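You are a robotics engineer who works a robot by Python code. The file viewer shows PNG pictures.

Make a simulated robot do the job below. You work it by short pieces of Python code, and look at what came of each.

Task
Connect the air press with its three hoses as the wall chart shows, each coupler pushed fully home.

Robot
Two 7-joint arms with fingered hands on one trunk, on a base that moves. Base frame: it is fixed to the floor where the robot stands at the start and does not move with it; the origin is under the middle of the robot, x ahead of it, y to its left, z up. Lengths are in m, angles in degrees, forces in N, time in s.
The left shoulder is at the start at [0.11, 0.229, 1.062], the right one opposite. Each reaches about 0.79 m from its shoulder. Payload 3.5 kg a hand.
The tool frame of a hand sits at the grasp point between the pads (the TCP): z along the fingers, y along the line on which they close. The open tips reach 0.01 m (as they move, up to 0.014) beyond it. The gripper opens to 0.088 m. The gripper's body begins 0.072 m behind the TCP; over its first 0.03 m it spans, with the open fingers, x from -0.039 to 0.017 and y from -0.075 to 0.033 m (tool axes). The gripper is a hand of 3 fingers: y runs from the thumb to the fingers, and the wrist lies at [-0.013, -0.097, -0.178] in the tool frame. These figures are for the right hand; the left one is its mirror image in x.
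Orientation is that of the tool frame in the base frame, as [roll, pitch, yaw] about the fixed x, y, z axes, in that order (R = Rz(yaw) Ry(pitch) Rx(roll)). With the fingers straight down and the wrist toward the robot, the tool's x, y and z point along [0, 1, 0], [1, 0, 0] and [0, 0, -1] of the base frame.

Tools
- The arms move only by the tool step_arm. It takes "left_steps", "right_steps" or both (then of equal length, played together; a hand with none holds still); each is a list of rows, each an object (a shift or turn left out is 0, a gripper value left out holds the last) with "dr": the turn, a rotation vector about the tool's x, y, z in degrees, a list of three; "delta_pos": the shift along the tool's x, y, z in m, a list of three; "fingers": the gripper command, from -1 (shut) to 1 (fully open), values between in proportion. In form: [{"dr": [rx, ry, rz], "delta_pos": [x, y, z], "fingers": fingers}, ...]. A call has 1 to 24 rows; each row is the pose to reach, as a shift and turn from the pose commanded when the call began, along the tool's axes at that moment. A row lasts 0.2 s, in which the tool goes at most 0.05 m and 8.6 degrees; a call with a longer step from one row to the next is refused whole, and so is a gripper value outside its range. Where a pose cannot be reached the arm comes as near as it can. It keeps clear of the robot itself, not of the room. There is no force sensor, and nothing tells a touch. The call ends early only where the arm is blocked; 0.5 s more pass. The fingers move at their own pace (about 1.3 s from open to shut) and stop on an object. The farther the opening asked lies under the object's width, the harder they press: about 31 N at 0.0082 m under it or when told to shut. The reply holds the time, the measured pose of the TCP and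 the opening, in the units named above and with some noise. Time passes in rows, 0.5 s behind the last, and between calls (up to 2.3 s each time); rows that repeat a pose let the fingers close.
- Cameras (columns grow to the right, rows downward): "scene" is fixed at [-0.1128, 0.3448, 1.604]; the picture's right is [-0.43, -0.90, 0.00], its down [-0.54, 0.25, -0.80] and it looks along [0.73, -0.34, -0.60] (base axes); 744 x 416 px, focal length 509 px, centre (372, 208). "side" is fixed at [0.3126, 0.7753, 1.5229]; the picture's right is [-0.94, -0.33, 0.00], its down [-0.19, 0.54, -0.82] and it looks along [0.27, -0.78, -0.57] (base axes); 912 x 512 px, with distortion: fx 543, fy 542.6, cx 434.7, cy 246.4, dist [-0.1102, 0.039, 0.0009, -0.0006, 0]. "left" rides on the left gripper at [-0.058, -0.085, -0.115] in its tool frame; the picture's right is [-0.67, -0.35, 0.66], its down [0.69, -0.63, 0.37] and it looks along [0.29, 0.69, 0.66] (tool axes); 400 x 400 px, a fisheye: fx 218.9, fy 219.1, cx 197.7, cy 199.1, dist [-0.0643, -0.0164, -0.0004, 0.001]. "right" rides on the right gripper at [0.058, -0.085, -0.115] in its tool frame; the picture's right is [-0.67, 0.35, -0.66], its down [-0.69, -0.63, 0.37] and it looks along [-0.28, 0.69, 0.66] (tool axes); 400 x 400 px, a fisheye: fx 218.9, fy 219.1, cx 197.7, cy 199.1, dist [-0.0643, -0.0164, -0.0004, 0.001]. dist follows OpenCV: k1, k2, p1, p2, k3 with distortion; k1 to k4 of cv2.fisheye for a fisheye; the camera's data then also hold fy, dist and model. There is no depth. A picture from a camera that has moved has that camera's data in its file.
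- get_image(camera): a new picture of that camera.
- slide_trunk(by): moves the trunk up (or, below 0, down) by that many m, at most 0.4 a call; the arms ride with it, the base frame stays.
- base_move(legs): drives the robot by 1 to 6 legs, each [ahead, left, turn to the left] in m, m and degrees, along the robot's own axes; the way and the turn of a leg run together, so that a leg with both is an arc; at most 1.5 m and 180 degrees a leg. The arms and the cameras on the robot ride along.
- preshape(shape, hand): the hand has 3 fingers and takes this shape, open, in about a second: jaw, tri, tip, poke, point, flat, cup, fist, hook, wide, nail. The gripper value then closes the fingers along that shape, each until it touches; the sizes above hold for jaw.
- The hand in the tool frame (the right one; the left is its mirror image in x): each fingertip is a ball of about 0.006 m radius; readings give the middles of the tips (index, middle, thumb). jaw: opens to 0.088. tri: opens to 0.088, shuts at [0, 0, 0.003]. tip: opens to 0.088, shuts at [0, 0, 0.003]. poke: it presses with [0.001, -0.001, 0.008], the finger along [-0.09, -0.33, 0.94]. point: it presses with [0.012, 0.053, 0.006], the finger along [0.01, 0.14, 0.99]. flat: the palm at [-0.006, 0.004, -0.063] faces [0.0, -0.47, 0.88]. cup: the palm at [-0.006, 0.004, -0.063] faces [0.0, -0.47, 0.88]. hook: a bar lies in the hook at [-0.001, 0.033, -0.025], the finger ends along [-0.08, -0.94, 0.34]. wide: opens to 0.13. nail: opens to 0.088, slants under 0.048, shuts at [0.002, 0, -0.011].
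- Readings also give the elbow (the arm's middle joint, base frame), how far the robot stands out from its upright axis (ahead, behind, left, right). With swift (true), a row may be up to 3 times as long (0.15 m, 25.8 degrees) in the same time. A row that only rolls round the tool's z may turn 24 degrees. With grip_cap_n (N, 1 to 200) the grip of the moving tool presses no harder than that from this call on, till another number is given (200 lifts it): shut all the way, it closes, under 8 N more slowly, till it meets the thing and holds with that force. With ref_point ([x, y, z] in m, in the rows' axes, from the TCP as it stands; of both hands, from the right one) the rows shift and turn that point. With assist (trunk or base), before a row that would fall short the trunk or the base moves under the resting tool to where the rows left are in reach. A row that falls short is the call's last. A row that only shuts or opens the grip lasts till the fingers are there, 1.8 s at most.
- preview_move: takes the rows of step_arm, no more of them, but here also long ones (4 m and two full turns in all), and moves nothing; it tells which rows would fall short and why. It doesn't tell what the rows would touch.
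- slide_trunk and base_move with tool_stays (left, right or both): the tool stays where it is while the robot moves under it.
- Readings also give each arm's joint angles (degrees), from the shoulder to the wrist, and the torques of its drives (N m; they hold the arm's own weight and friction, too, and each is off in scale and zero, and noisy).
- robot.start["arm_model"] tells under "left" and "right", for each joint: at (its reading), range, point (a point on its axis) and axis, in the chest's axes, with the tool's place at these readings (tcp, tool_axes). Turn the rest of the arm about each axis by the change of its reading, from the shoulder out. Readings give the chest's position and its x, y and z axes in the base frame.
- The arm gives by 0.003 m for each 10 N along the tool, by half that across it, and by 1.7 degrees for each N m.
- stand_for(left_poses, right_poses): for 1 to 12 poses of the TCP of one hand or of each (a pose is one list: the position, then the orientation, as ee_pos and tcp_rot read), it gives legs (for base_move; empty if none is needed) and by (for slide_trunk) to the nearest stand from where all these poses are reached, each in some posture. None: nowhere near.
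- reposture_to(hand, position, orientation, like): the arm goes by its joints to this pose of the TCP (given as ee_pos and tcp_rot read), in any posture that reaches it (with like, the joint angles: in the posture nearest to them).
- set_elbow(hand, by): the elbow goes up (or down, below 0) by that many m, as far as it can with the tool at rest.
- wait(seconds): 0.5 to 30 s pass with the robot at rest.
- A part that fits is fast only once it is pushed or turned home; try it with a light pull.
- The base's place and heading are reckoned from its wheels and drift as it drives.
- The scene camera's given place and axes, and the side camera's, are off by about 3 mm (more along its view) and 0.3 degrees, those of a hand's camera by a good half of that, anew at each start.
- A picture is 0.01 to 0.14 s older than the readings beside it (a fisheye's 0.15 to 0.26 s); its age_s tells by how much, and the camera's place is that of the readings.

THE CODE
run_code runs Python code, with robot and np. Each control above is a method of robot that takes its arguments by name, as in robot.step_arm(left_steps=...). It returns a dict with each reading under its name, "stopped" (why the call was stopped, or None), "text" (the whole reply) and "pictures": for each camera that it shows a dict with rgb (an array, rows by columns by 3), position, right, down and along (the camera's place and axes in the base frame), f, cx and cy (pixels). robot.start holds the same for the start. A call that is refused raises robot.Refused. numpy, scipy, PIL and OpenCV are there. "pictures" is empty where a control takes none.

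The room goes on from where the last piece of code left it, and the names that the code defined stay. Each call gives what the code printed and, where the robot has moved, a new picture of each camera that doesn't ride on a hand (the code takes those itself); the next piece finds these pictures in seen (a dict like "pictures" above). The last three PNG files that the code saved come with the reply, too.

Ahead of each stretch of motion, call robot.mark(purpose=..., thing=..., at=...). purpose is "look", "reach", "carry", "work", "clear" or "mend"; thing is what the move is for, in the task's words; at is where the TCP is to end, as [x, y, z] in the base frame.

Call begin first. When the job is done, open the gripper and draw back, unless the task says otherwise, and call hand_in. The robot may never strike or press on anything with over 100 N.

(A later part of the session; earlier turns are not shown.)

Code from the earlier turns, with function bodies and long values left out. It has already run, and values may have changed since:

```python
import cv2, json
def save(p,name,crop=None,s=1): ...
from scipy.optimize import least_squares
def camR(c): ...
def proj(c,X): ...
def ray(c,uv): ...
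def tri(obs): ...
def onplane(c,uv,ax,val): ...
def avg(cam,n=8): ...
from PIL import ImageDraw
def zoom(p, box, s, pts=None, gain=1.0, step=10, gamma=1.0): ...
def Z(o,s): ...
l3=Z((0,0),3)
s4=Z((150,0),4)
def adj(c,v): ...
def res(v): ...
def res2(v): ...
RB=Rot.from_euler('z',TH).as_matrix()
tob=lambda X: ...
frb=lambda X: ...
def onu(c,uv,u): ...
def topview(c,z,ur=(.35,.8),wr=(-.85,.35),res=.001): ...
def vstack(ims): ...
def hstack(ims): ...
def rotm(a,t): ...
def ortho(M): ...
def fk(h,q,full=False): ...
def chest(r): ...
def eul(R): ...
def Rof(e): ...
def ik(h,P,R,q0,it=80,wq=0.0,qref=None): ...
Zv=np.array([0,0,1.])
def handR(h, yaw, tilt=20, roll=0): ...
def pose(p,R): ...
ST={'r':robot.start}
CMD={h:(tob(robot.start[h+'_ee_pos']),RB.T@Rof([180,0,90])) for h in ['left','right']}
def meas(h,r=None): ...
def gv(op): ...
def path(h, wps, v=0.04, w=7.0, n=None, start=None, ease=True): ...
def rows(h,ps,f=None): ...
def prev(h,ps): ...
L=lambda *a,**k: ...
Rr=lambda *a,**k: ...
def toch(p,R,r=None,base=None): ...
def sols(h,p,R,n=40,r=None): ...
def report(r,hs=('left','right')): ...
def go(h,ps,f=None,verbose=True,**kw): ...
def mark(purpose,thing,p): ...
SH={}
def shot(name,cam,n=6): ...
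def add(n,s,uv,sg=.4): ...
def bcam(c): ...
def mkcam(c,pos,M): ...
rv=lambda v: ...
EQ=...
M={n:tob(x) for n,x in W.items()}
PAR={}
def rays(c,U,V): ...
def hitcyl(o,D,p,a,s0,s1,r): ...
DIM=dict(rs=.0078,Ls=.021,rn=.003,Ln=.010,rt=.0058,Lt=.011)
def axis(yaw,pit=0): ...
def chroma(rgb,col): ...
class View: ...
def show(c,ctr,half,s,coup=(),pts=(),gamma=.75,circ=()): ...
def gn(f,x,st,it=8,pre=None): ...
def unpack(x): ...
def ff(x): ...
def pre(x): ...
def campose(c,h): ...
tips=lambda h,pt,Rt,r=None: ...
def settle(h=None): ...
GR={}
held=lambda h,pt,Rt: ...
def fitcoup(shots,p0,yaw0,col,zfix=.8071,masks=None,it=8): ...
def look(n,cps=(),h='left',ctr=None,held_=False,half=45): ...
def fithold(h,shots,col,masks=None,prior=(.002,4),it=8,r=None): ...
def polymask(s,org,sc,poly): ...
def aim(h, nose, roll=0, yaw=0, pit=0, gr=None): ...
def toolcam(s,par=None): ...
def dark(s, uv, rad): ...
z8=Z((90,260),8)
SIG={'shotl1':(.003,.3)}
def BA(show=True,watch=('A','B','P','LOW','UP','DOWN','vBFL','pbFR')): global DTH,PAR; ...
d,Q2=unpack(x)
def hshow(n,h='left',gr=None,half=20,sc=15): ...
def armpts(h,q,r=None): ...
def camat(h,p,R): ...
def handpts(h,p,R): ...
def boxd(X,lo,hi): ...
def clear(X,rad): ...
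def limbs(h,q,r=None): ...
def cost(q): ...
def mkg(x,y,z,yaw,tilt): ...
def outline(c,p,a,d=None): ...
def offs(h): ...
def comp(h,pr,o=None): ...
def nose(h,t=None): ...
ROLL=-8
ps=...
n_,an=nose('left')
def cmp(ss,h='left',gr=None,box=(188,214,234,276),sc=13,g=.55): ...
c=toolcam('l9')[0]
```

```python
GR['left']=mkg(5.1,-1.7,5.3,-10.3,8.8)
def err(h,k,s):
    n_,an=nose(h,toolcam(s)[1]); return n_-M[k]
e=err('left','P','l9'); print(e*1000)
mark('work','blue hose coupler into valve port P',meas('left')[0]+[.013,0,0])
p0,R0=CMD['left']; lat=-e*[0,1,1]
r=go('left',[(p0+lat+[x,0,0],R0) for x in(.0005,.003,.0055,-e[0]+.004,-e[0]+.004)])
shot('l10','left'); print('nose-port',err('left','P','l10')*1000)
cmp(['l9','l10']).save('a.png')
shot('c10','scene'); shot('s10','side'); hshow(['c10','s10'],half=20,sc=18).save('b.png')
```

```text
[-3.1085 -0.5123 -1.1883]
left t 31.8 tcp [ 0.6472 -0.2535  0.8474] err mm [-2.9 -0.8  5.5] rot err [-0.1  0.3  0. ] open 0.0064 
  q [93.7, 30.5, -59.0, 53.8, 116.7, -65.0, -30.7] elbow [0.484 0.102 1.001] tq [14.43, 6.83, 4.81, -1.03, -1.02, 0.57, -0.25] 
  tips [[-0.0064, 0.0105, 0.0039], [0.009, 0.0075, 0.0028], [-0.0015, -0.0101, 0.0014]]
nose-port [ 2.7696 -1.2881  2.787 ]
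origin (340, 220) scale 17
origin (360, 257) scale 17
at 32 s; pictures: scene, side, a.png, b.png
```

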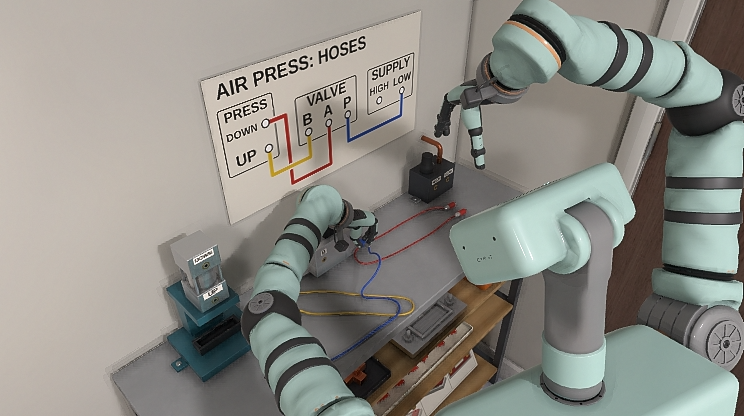

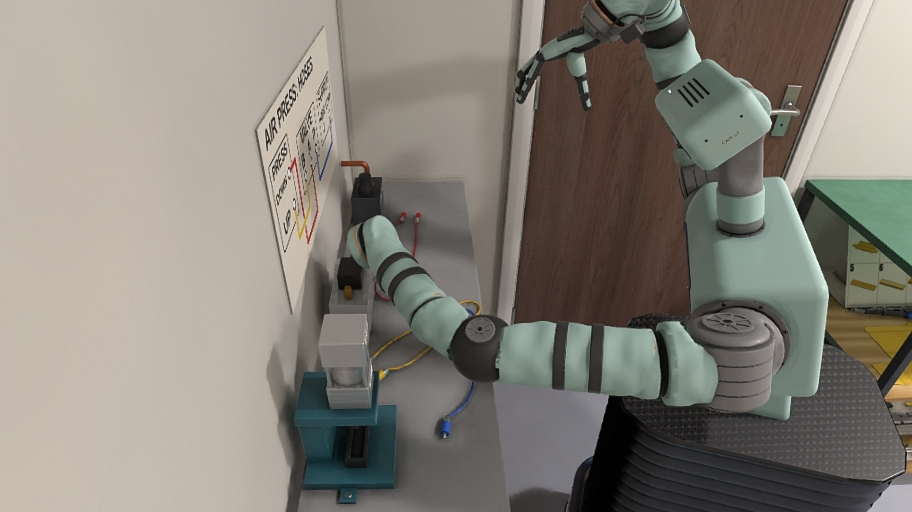

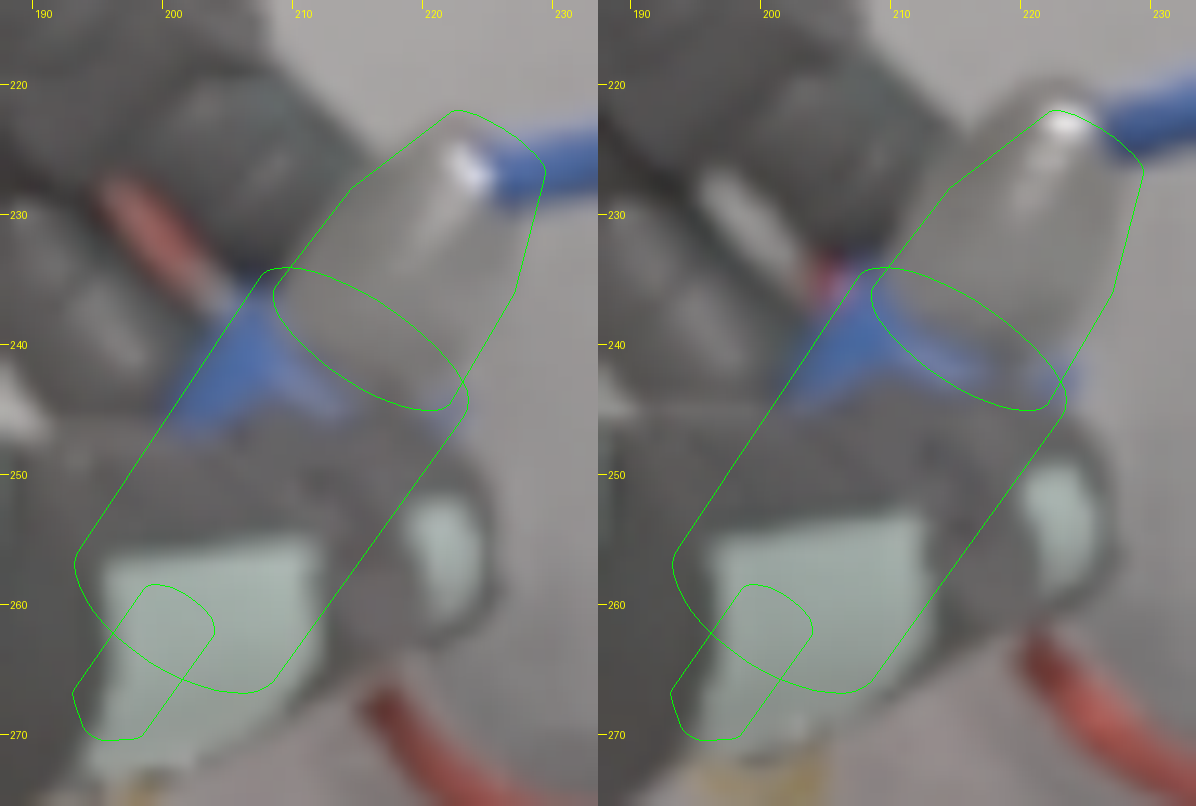

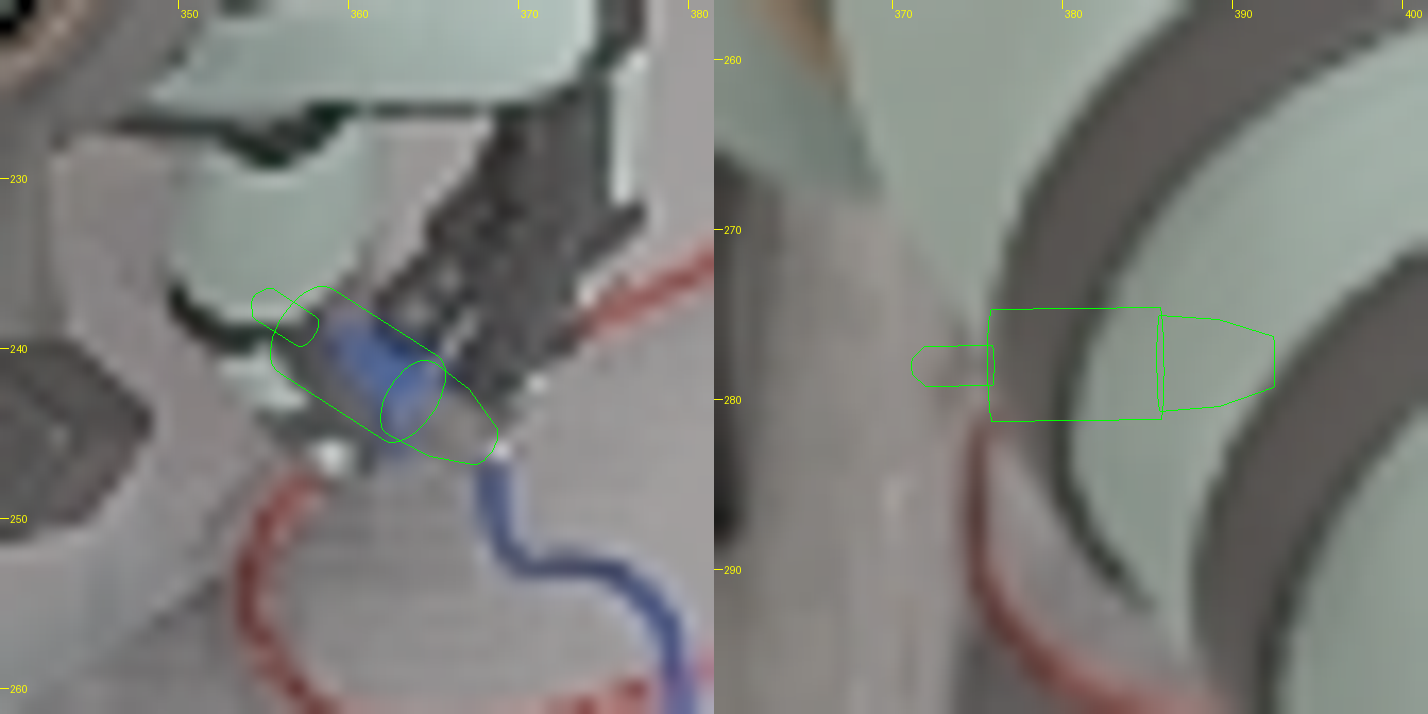

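```python
def jac(h,r):
    cp,cR=chest(r); P,R,pts,ax=fk(h,r[h+'_joint angles'],True); T=RB.T@cR
    return np.vstack([T@np.cross(ax,P-pts).T,T@ax.T])
def force(h,r0,r1):
    J=jac(h,r1); dt=np.array(r1[h+'_joint torques'])-r0[h+'_joint torques']; sg=np.array([.4,.4,.25,.15,.07,.05,.03])
    F=np.linalg.lstsq(J[:3].T/sg[:,None],-dt/sg,rcond=None)[0]; Wn=np.linalg.lstsq(J.T/sg[:,None],-dt/sg,rcond=None)[0]
    print('dtau',dt,'force at tcp',F.round(1),'resid',(J[:3].T@F+dt).round(2),'wrench',Wn.round(2)); return F
force('left',SH['l9']['r'],SH['l10']['r'])
print(SH['l9']['r']['chest position'],SH['l10']['r']['chest position'],SH['l9']['r']['chest axes'],SH['l10']['r']['chest axes'],SH['l9']['r']['right_ee_pos'],SH['l10']['r']['right_ee_pos'])
c=toolcam('l10')[0]
for k in 'AB':
    q=proj(c,M[k])[0]; print(k,q,dark('l10',q,5)-q)
save(SH['l10'],'a.png',None,3)
hstack([zoom(SH['c10'],(290,180,400,290),7,gamma=.7),zoom(SH['s10'],(320,200,430,310),7,gamma=.7)]).save('b.png')
shot('r10','right'); zoom(SH['r10'],(90,130,190,230),9,gamma=.7).save('c.png')
```

```text
dtau [-0.85  2.43 -0.36 -2.15 -1.21  0.1  -0.29] force at tcp [-7.1  0.9  2.5] resid [ 0.1  -0.23  0.16  0.17 -0.04 -0.03 -0.06] wrench [-6.69  0.92  2.25 -0.04  0.12 -0.01]
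[0.0598, 0.0004, 1.0375] [0.0593, -0.0001, 1.0373] [[0.9577, 0.0, -0.2879], [0.0, 1.0, 0.0], [0.2879, 0.0, 0.9577]] [[0.958, 0.0, -0.2866], [0.0001, 1.0, 0.0004], [0.2866, -0.0004, 0.958]] [0.4032, -0.03, 1.24] [0.4018, -0.0286, 1.2398]
A [229.0288 318.6577] [-3.2112  1.102 ]
B [264.5648 374.7287] [-3.5882  1.4242]
at 32 s; pictures: a.png, b.png, c.png
```

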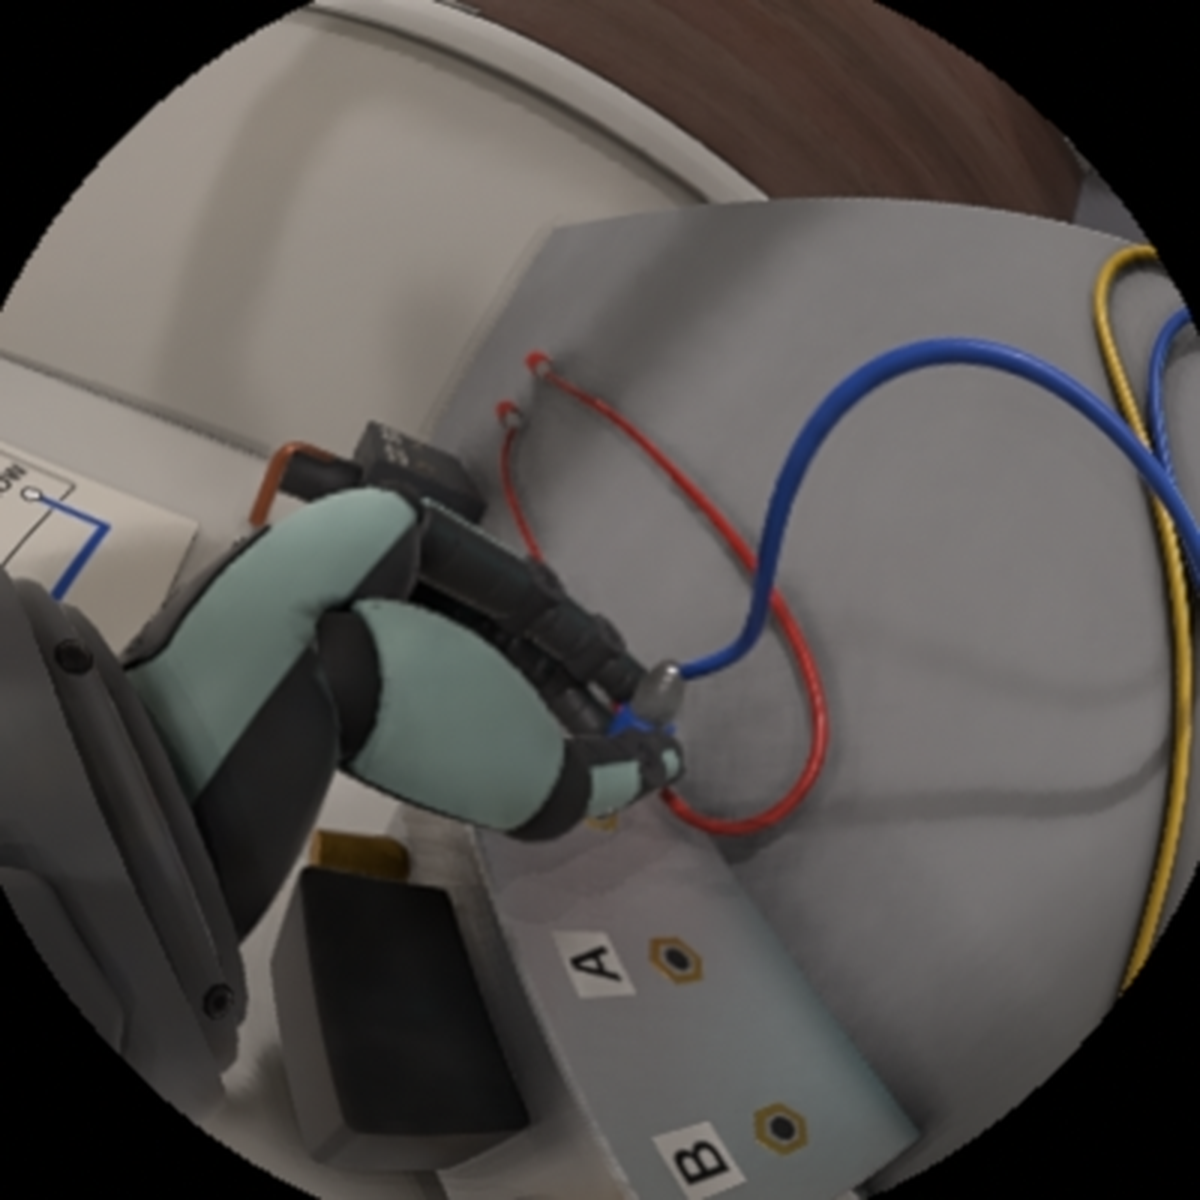

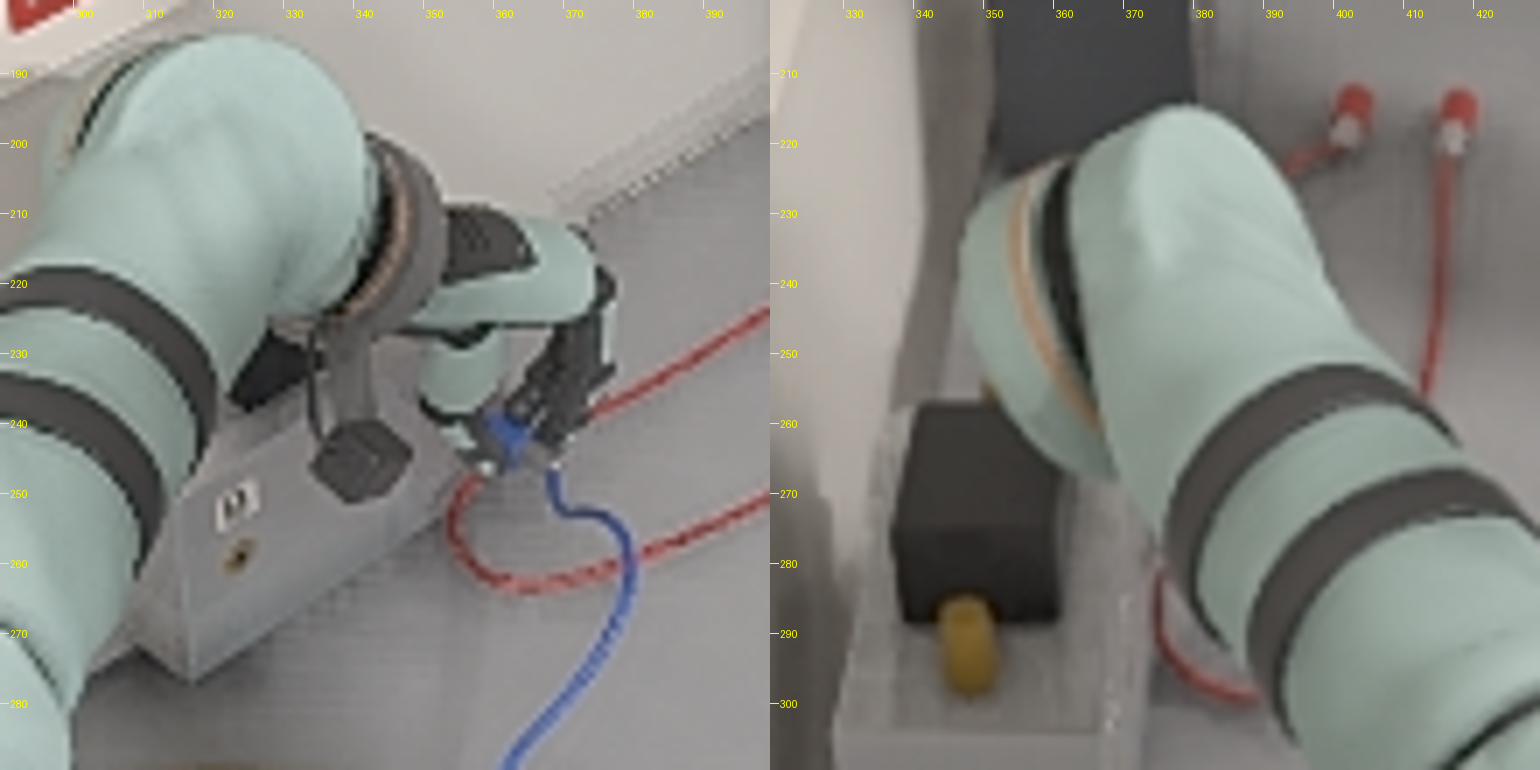

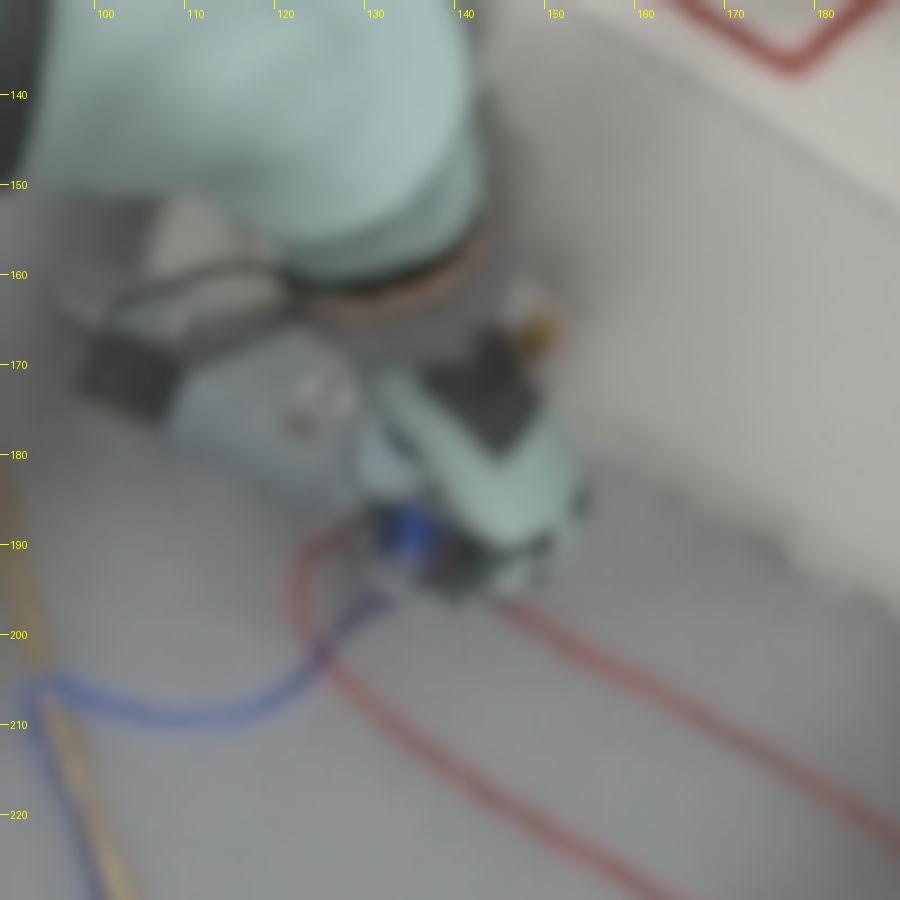

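```python
def corner(s,uv,w=3):
    g=cv2.cvtColor(SH[s]['rgb'],cv2.COLOR_RGB2GRAY).astype('f4'); p=np.array([[np.array(uv)-.5]],'f4')
    return cv2.cornerSubPix(g,p,(w,w),(-1,-1),(3,50,.001))[0,0]+.5
# label corners as further landmarks
LB={'lA1':z8(675,602),'lA2':z8(793,601),'lA3':z8(846,736),'lA4':z8(724,743),'lB1':z8(844,1016),'lB2':z8(963,991),'lP1':z8(558,231),'lP2':z8(662,241),'lP3':z8(702,362),'lP4':z8(588,347)}
def onpl(c,uv,ax,val): d=ray(c,uv); return c['position']+(val-c['position'][ax])/d[ax]*d
for k,uv in LB.items():
    q=corner('l8',uv); M[k]=onpl(toolcam('l8')[0],q,0,M['P'][0]); add(k,'l8',q,.3); print(k,q-uv,M[k])
EQ[0].append(tuple(['A']+list(LB)))
for s,sh in(('l9',[0,0]),('l10',[-3.4,1.3])):
    c=toolcam(s)[0]
    for k in ['lA1','lA2','lA3','lA4','lB1','lB2']:
        q0=proj(c,M[k])[0]+sh; q=corner(s,q0); add(k,s,q,.3); print(s,k,(q-q0).round(1))
for k in 'AB': add(k,'l10',dark('l10',proj(toolcam('l10')[0],M[k])[0]+[-3.4,1.3],5),.2)
add('vBFL','l10',l3(920,1132),.8)
# far landmark: the chart's LOW circle
for s,uv in(('l8',l3(53,526)),('l9',l3(29,499)),('l10',l3(31,494))): add('cLOW',s,uv,.5)
add('cLOW','0scene',s4(1006,363),.5); add('cLOW','0left',l3(875,112),.5); M['cLOW']=M['cHIGH']+[0,-.066,0]; EQ[0].append(('cHIGH','cLOW')); EQ[2].append(('cHIGH','cLOW'))
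SIG['shotl10']=(.004,.3)
BA(watch=('A','B','P'))
for s in('l9','l10'): print(s,toolcam(s)[1][0],err('left','P',s)*1000)
```

```text
lA1 [0.2821 0.1079] [ 0.67   -0.212   0.8686]
lA2 [0. 0.] [ 0.67   -0.2122  0.8552]
lA3 [-0.6139 -0.3057] [ 0.67   -0.1958  0.8559]
lA4 [ 0.2933 -0.554 ] [ 0.67   -0.1962  0.8686]
lB1 [-0.0534  0.5614] [ 0.67   -0.1631  0.8687]
lB2 [-0.4509  0.002 ] [ 0.67   -0.1638  0.8557]
lP1 [0. 0.] [ 0.67   -0.2599  0.8688]
lP2 [-0.6549  0.3221] [ 0.67   -0.2603  0.8561]
lP3 [-0.5511 -0.5844] [ 0.67   -0.244   0.8558]
lP4 [0. 0.] [ 0.67   -0.2439  0.8693]
l9 lA1 [0.3 0.4]
l9 lA2 [-0.4  0.3]
l9 lA3 [ 0.4 -0. ]
l9 lA4 [0.2 0.6]
l9 lB1 [-0.2 -0.4]
l9 lB2 [0.3 0.2]
l10 lA1 [ 0.3 -0.5]
l10 lA2 [ 0. -0.]
l10 lA3 [ 0.1 -0.3]
l10 lA4 [-0.2  0.3]
l10 lB1 [-1.1 -0.9]
l10 lB2 [-0.5  0.1]
cost 48.3 dth 0.03
scene [ 0.1  2.  -0.3] [0.11 0.06 0.11]
side [ 1.6 -1.1  1.3] [0.06 0.16 0.21]
left [-1.2  3.4  1. ] [ 0.04 -0.01 -0.07]
right [ 0.1 -0.7 -2.1] [-0.01  0.09  0.05]
shot0left [ 0.1 -0.1 -0. ] [-0.03 -0.05 -0.02]
shot0right [-0.  0.  0.] [ 0.01 -0.   -0.01]
shotl1 [ 0.2 -0.3  1.2] [ 0.06  0.04 -0.01]
shotl10 [-1.6  0.4 -1.3] [0.01 0.05 0.04]
shotl2b [ 0. -0.  0.] [-0. -0.  0.]
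shotl4 [-0.3  0.3 -0.1] [0.02 0.05 0.04]
shotl5 [ 0.2 -0.1  0.1] [0.01 0.01 0.01]
shotl8 [-0.   0.3 -0.3] [-0.03  0.03  0.04]
shotl9 [ 0.1 -0.4  0.2] [ 0.03 -0.02 -0.03]
pbFL [0.6136 0.1846 0.8178] {'0left': [-0.9, -0.4]}
B [ 0.6698 -0.1554  0.8402] {}
A [ 0.6699 -0.2037  0.8402] {}
P [ 0.6699 -0.252   0.8402] {}
sTFL [ 0.6703 -0.519   0.8794] {'0scene': [1.2, 1.0]}
tips [[0.8, 0.1], [-0.9, 0.4], [-1.3, -2.5], [1.1, 3.2], [0.2, -1.0], [-0.7, -1.1]]
l9 [ 0.6412 -0.2528  0.8434] [-3.0725 -0.6389 -1.2285]
l10 [ 0.6456 -0.2531  0.8461] [ 1.2851 -1.0157  1.3731]
at 32 s; pictures: none, as the robot has not moved
```

```python
p0,R0=CMD['left']; tipo=R0@(GR['left'][0]+GR['left'][1]*.0175)
def about(p,R,piv,rot,d): Q_=rv(np.radians(rot)); return p+piv-Q_@piv+np.array(d),Q_@R
lat=np.array([0,.001,.0036]); rot=[0,-4,0]
ps=[about(p0,R0,tipo,np.array(rot)*k,lat*k+[x,0,0]) for k,x in[(0,-.004),(.5,-.006),(1,-.006),(1,-.003),(1,0),(1,.001),(1,.001)]]
r=go('left',ps); force('left',SH['l9']['r'],r)
shot('l11','left'); cmp(['l9','l10','l11']).save('a.png')
def pnp(s,keys,sig=(.004,.3),upd=True):
    # locate a hand picture from ports and label corners
    c=toolcam(s)[0]; obs={}
    ports=[k for k in keys if k[0]!='l']
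    sh=np.mean([dark(s,proj(c,M[k])[0],7)-proj(c,M[k])[0] for k in ports],0)
    for k in keys:
        q=proj(c,M[k])[0]+sh; obs[k]=(dark(s,q,5),.2) if k in ports else (corner(s,q),.35)
    def f(v):
        c=toolcam(s,{**PAR,'shot'+s:v})[0]
        return np.concatenate([(proj(c,M[k])[0]-o)/g for k,(o,g) in obs.items()]+[v[:3]/sig[0],v[3:]/np.radians(.1)])
    so=least_squares(f,np.zeros(6),loss='soft_l1',x_scale=.001); PAR['shot'+s]=so.x; print('pnp',s,(so.x[:3]*1000).round(1),np.degrees(so.x[3:]).round(2),'cost',round(so.cost,1))
AB=['A','B','lA1','lA2','lA3','lA4','lB1','lB2']
pnp('l11',AB); print(toolcam('l11')[1][0],err('left','P','l11')*1000)
```

```text
left t 33.2 tcp [ 0.6465 -0.2515  0.8475] err mm [-4.3  0.1  3.6] rot err [-0.1  0.1  0.2] open 0.0063 
  q [93.4, 32.3, -60.1, 58.5, 111.8, -61.8, -29.0] elbow [0.485 0.112 1.001] tq [15.54, 5.35, 5.52, -0.8, -0.7, 0.65, -0.19] 
  tips [[-0.006, 0.0104, 0.0038], [0.009, 0.0075, 0.0028], [-0.0015, -0.0101, 0.0014]]
dtau [ 0.26  0.95  0.35 -1.92 -0.89  0.18 -0.23] force at tcp [-6.   1.5  1.2] resid [ 0.36 -1.06  0.36 -0.11 -0.   -0.05 -0.04] wrench [-9.62  6.14  0.69 -0.84 -0.62  0.46]
pnp l11 [ 0.4  0.2 -0.7] [-0.01  0.    0.01] cost 0.9
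[ 0.6469 -0.2513  0.8468] [2.8479 0.8694 3.8966]
at 33 s; pictures: scene, side, a.png
```

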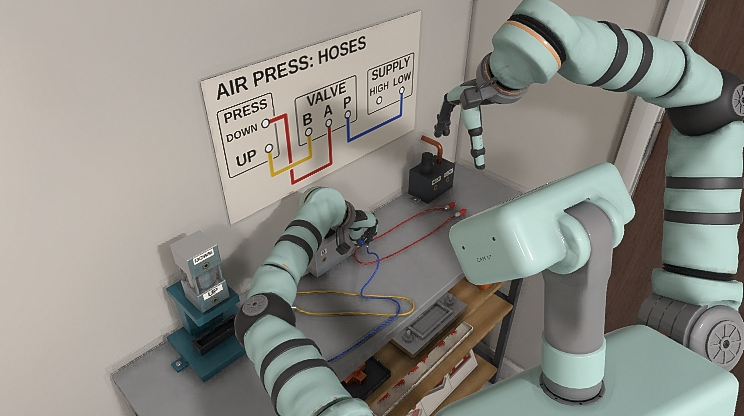

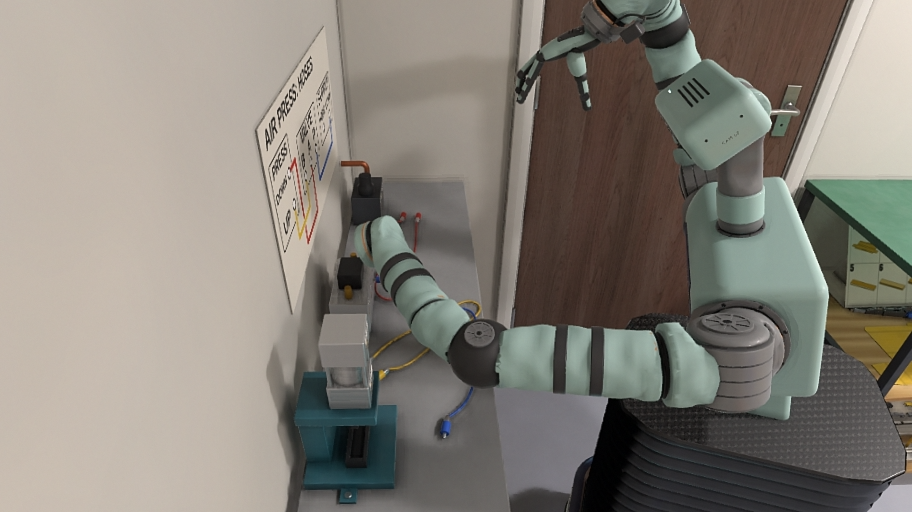

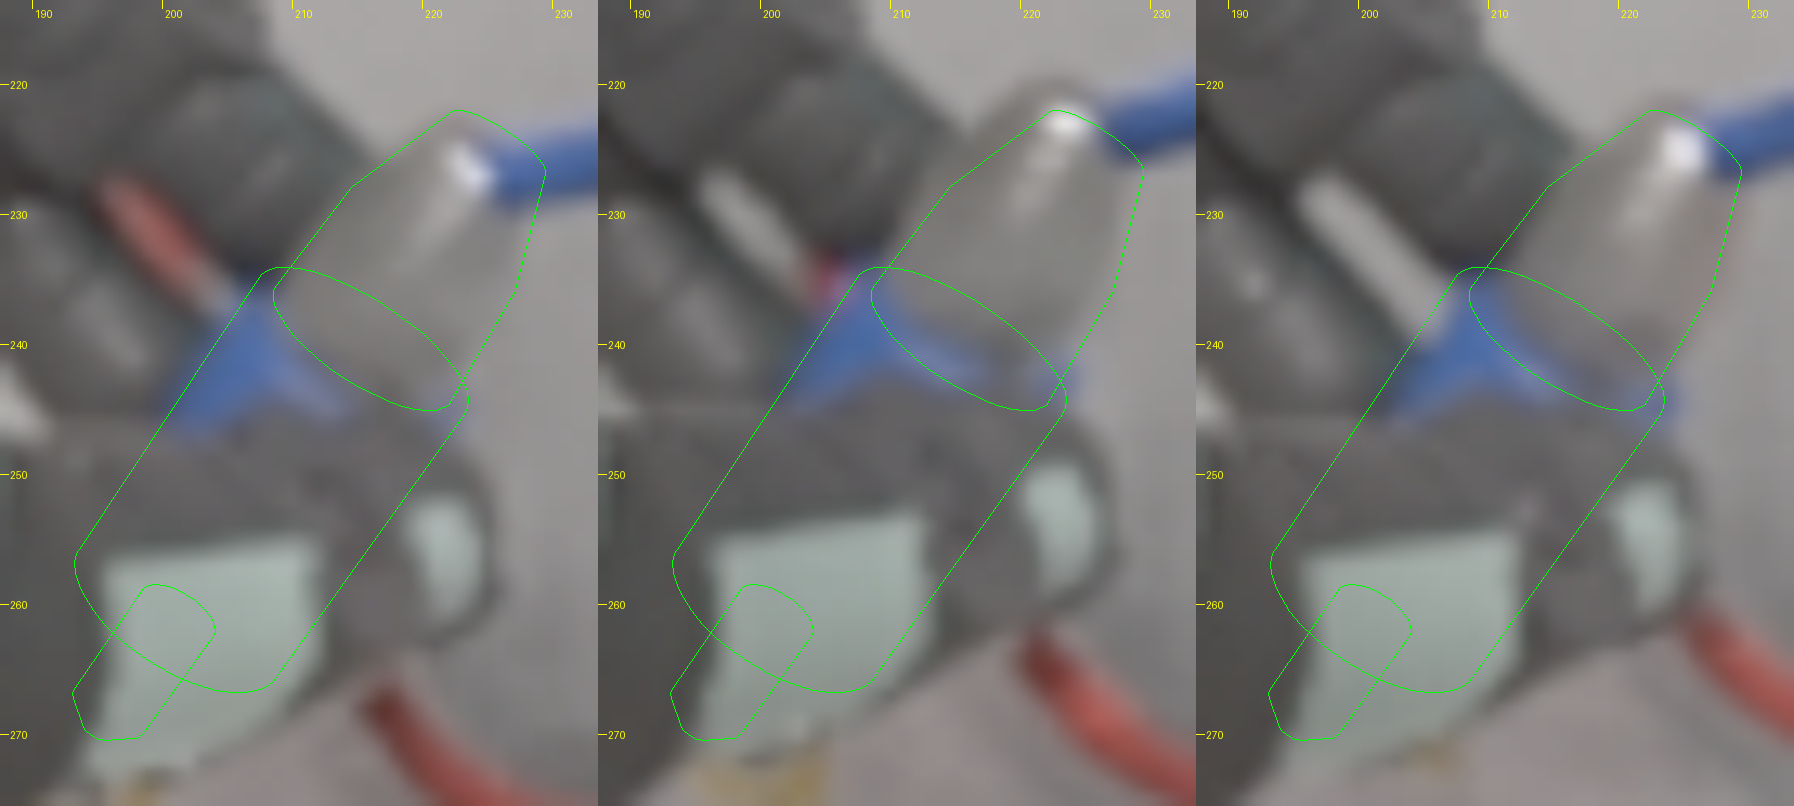

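```python
shot('c11','scene',10); shot('s11','side',10); shot('r11','right')
GR['left']=mkg(3.8,-1.5,6.2,-10.3,9.5)
t=toolcam('l11')[1]; hc=held('left',*t)
hstack([show(toolcam(s)[0],M['P']+[-.01,0,0],16,26,[hc] if o else [],circ=[(M['P'],.003),(M['P'],.007)] if o else [],gamma=.7) for s,o in(('s11',0),('s11',1))]).save('a.png')
hstack([show(toolcam(s)[0],M['P']+[-.01,0,.02],35,12,[hc],circ=[(M['P'],.007)],gamma=.7) for s in('c11','r11')]).save('b.png')
show(toolcam('l11')[0],M['P'],70,9,[hc],circ=[(M['P'],.003),(M['P'],.007)],gamma=.6).save('c.png')
```

```text
origin (362, 263) scale 26
origin (362, 263) scale 26
origin (323, 199) scale 12
origin (104, 149) scale 12
origin (130, 197) scale 9
at 33 s; pictures: a.png, b.png, c.png
```

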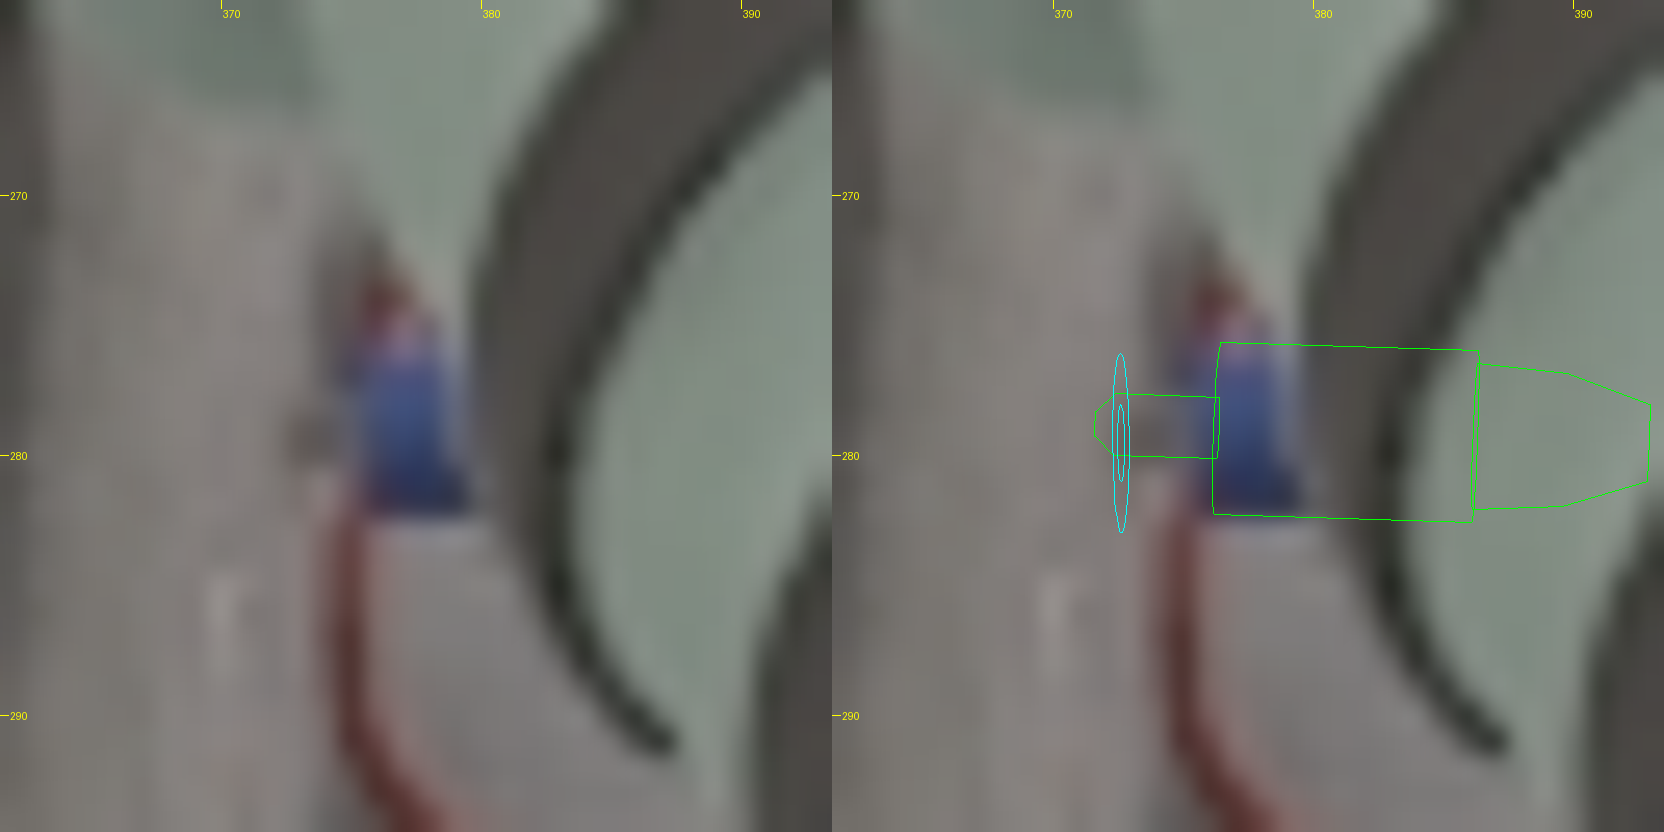

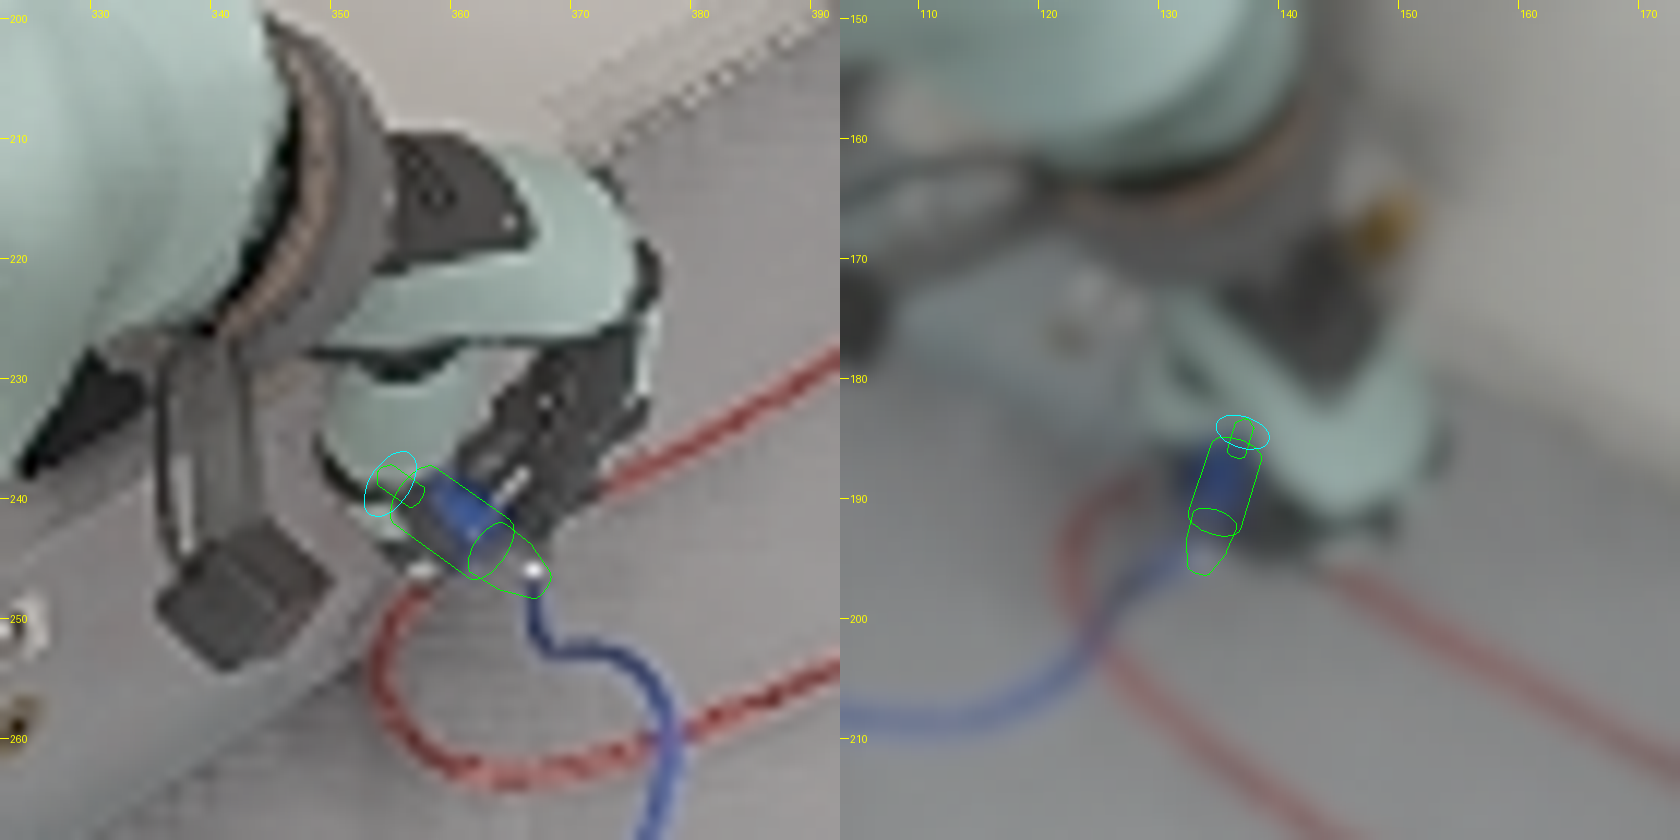

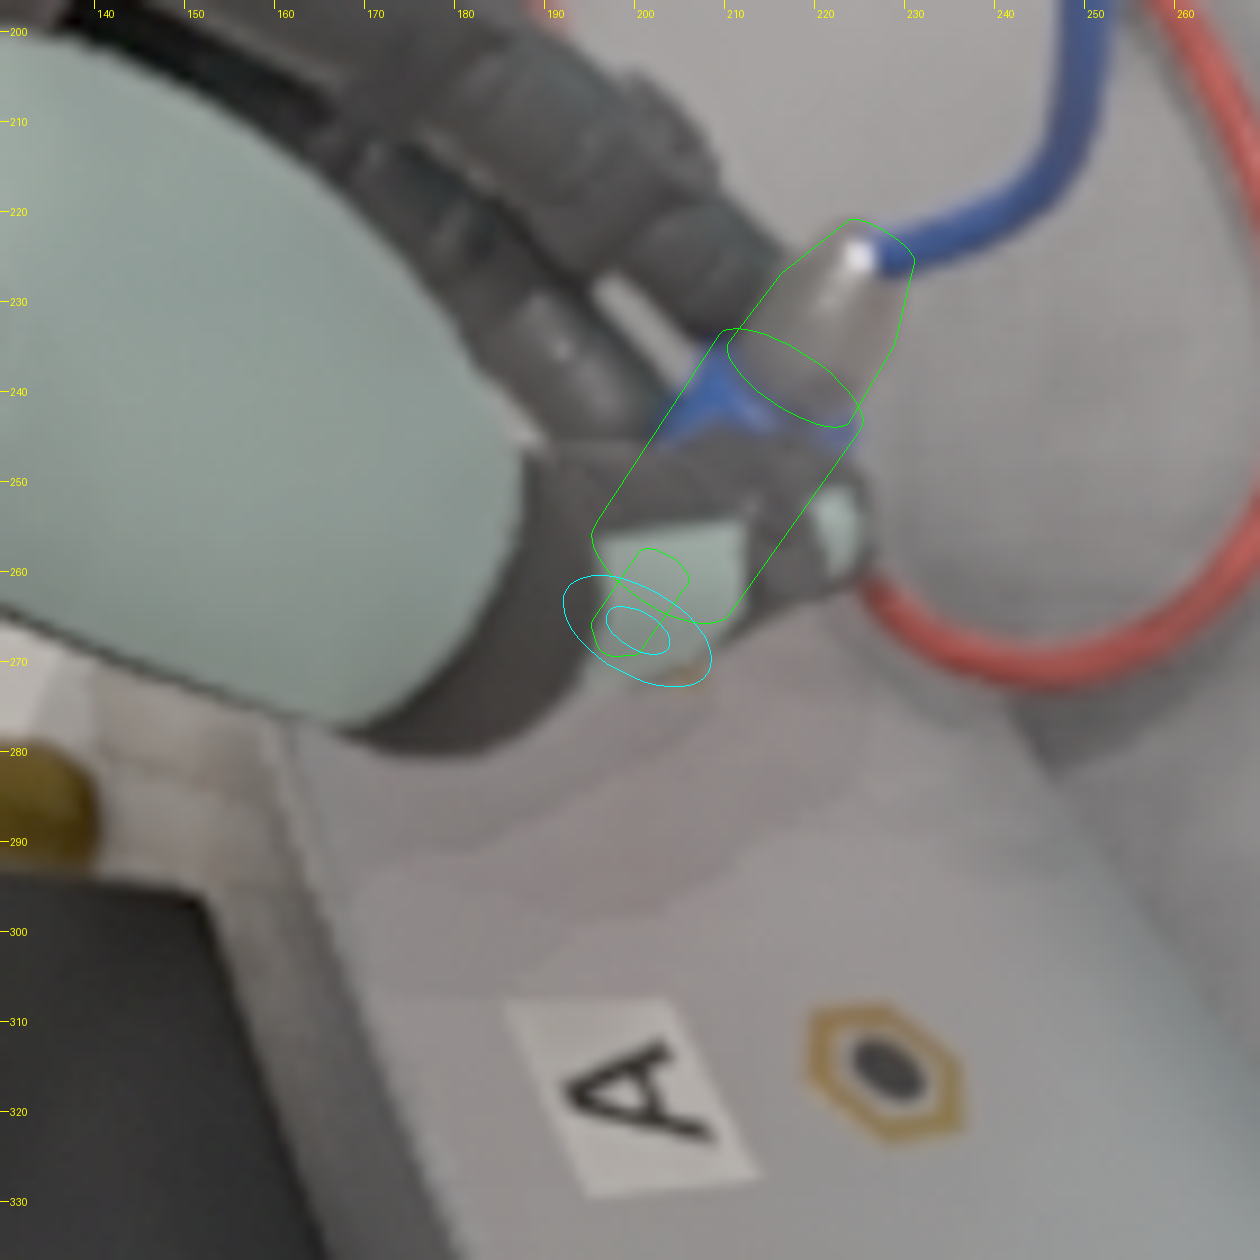

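```python
c,t=toolcam('l11'); pc,a=held('left',*t)
for gap in(.0045,.0052,.006,.007):
    X=[onpl(c,proj(c,pc+a*s)[0]+sh,0,M['P'][0]-gap-.01+s)-M['P'] for s,sh in((-.01,[.2,.2]),(-.0225,[-.5,0]))]
    print(gap,[(x*1000).round(1) for x in X],[np.degrees([-x[1]/-x[0],-x[2]/-x[0]]).round(1) for x in X])
print('tips',(tips('left',*t)-M['P'])*1000)
X=tri([(c,proj(c,pc+a*-.0225)[0]+[-.5,0]),(toolcam('r11')[0],np.array([104+(1197-840)/12,149+560/12]))]); print((X[0]-M['P'])*1000,X[1])
```

```text
0.0045 [array([-24.5,  -4.4,  -4.1]), array([-37. ,  -5.7,  -5.4])] [array([10.3,  9.7]), array([8.9, 8.4])]
0.0052 [array([-25.2,  -3.2,  -3.1]), array([-37.7,  -4.3,  -4.1])] [array([7.3, 7. ]), array([6.5, 6.2])]
0.006 [array([-26. ,  -1.9,  -1.9]), array([-38.5,  -2.6,  -2.6])] [array([4.1, 4.1]), array([3.9, 3.8])]
0.007 [array([-27. ,  -0.2,  -0.3]), array([-39.5,  -0.5,  -0.6])] [array([0.4, 0.7]), array([0.7, 0.9])]
tips [[-29.7925  -9.065    2.439 ]
 [-15.1082  -8.45     6.7288]
 [-22.2386  10.6079   3.9137]]
[-41.0124   2.7242   2.2792] [[-0.0, 0.0], [-0.0, 0.1]]
at 33 s; pictures: none, as the robot has not moved
```

```python
p0,R0=CMD['left']
ps=[(p0+np.array([x,0,-.0012*min(1,x/.004)]),R0) for x in(.002,.004,.006,.008,.008)]
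r=go('left',ps,-1,grip_cap_n=12); force('left',SH['l9']['r'],r)
shot('l12','left'); pnp('l12',AB); print(toolcam('l12')[1][0],err('left','P','l12')*1000)
cmp(['l11','l12']).save('a.png')
shot('c12','scene',10); shot('s12','side',10); hc=held('left',*toolcam('l12')[1])
hstack([show(toolcam(s)[0],M['P']+[-.01,0,0],16,26,[hc],circ=[(M['P'],.003),(M['P'],.007)],gamma=.7) for s in('s12','c12')]).save('b.png')
```

```text
left t 34.3 tcp [ 0.651  -0.2522  0.8483] err mm [-7.9 -0.6  5.6] rot err [-0.2  0.2  0.1] open 0.0071 
  q [93.7, 31.1, -59.3, 55.4, 113.0, -62.8, -31.2] elbow [0.482 0.105 1.001] tq [15.69, 8.19, 5.41, -2.69, -1.74, 0.81, -0.44] 
  tips [[-0.0066, 0.011, 0.004], [0.0089, 0.0074, 0.0034], [-0.0026, -0.0091, 0.0027]]
dtau [ 0.41  3.79  0.24 -3.81 -1.93  0.34 -0.48] force at tcp [-12.4   1.6   1.8] resid [ 0.63 -1.09  0.26  0.05 -0.04 -0.07 -0.09] wrench [-15.74   6.22   1.23  -0.86  -0.52   0.44]
pnp l12 [ 0.8 -0.3 -0.9] [-0.02 -0.    0.01] cost 3.5
[ 0.6518 -0.2525  0.8474] [ 6.6769 -0.5792  3.1161]
origin (362, 263) scale 26
origin (342, 225) scale 26
at 34 s; pictures: scene, side, a.png, b.png
```

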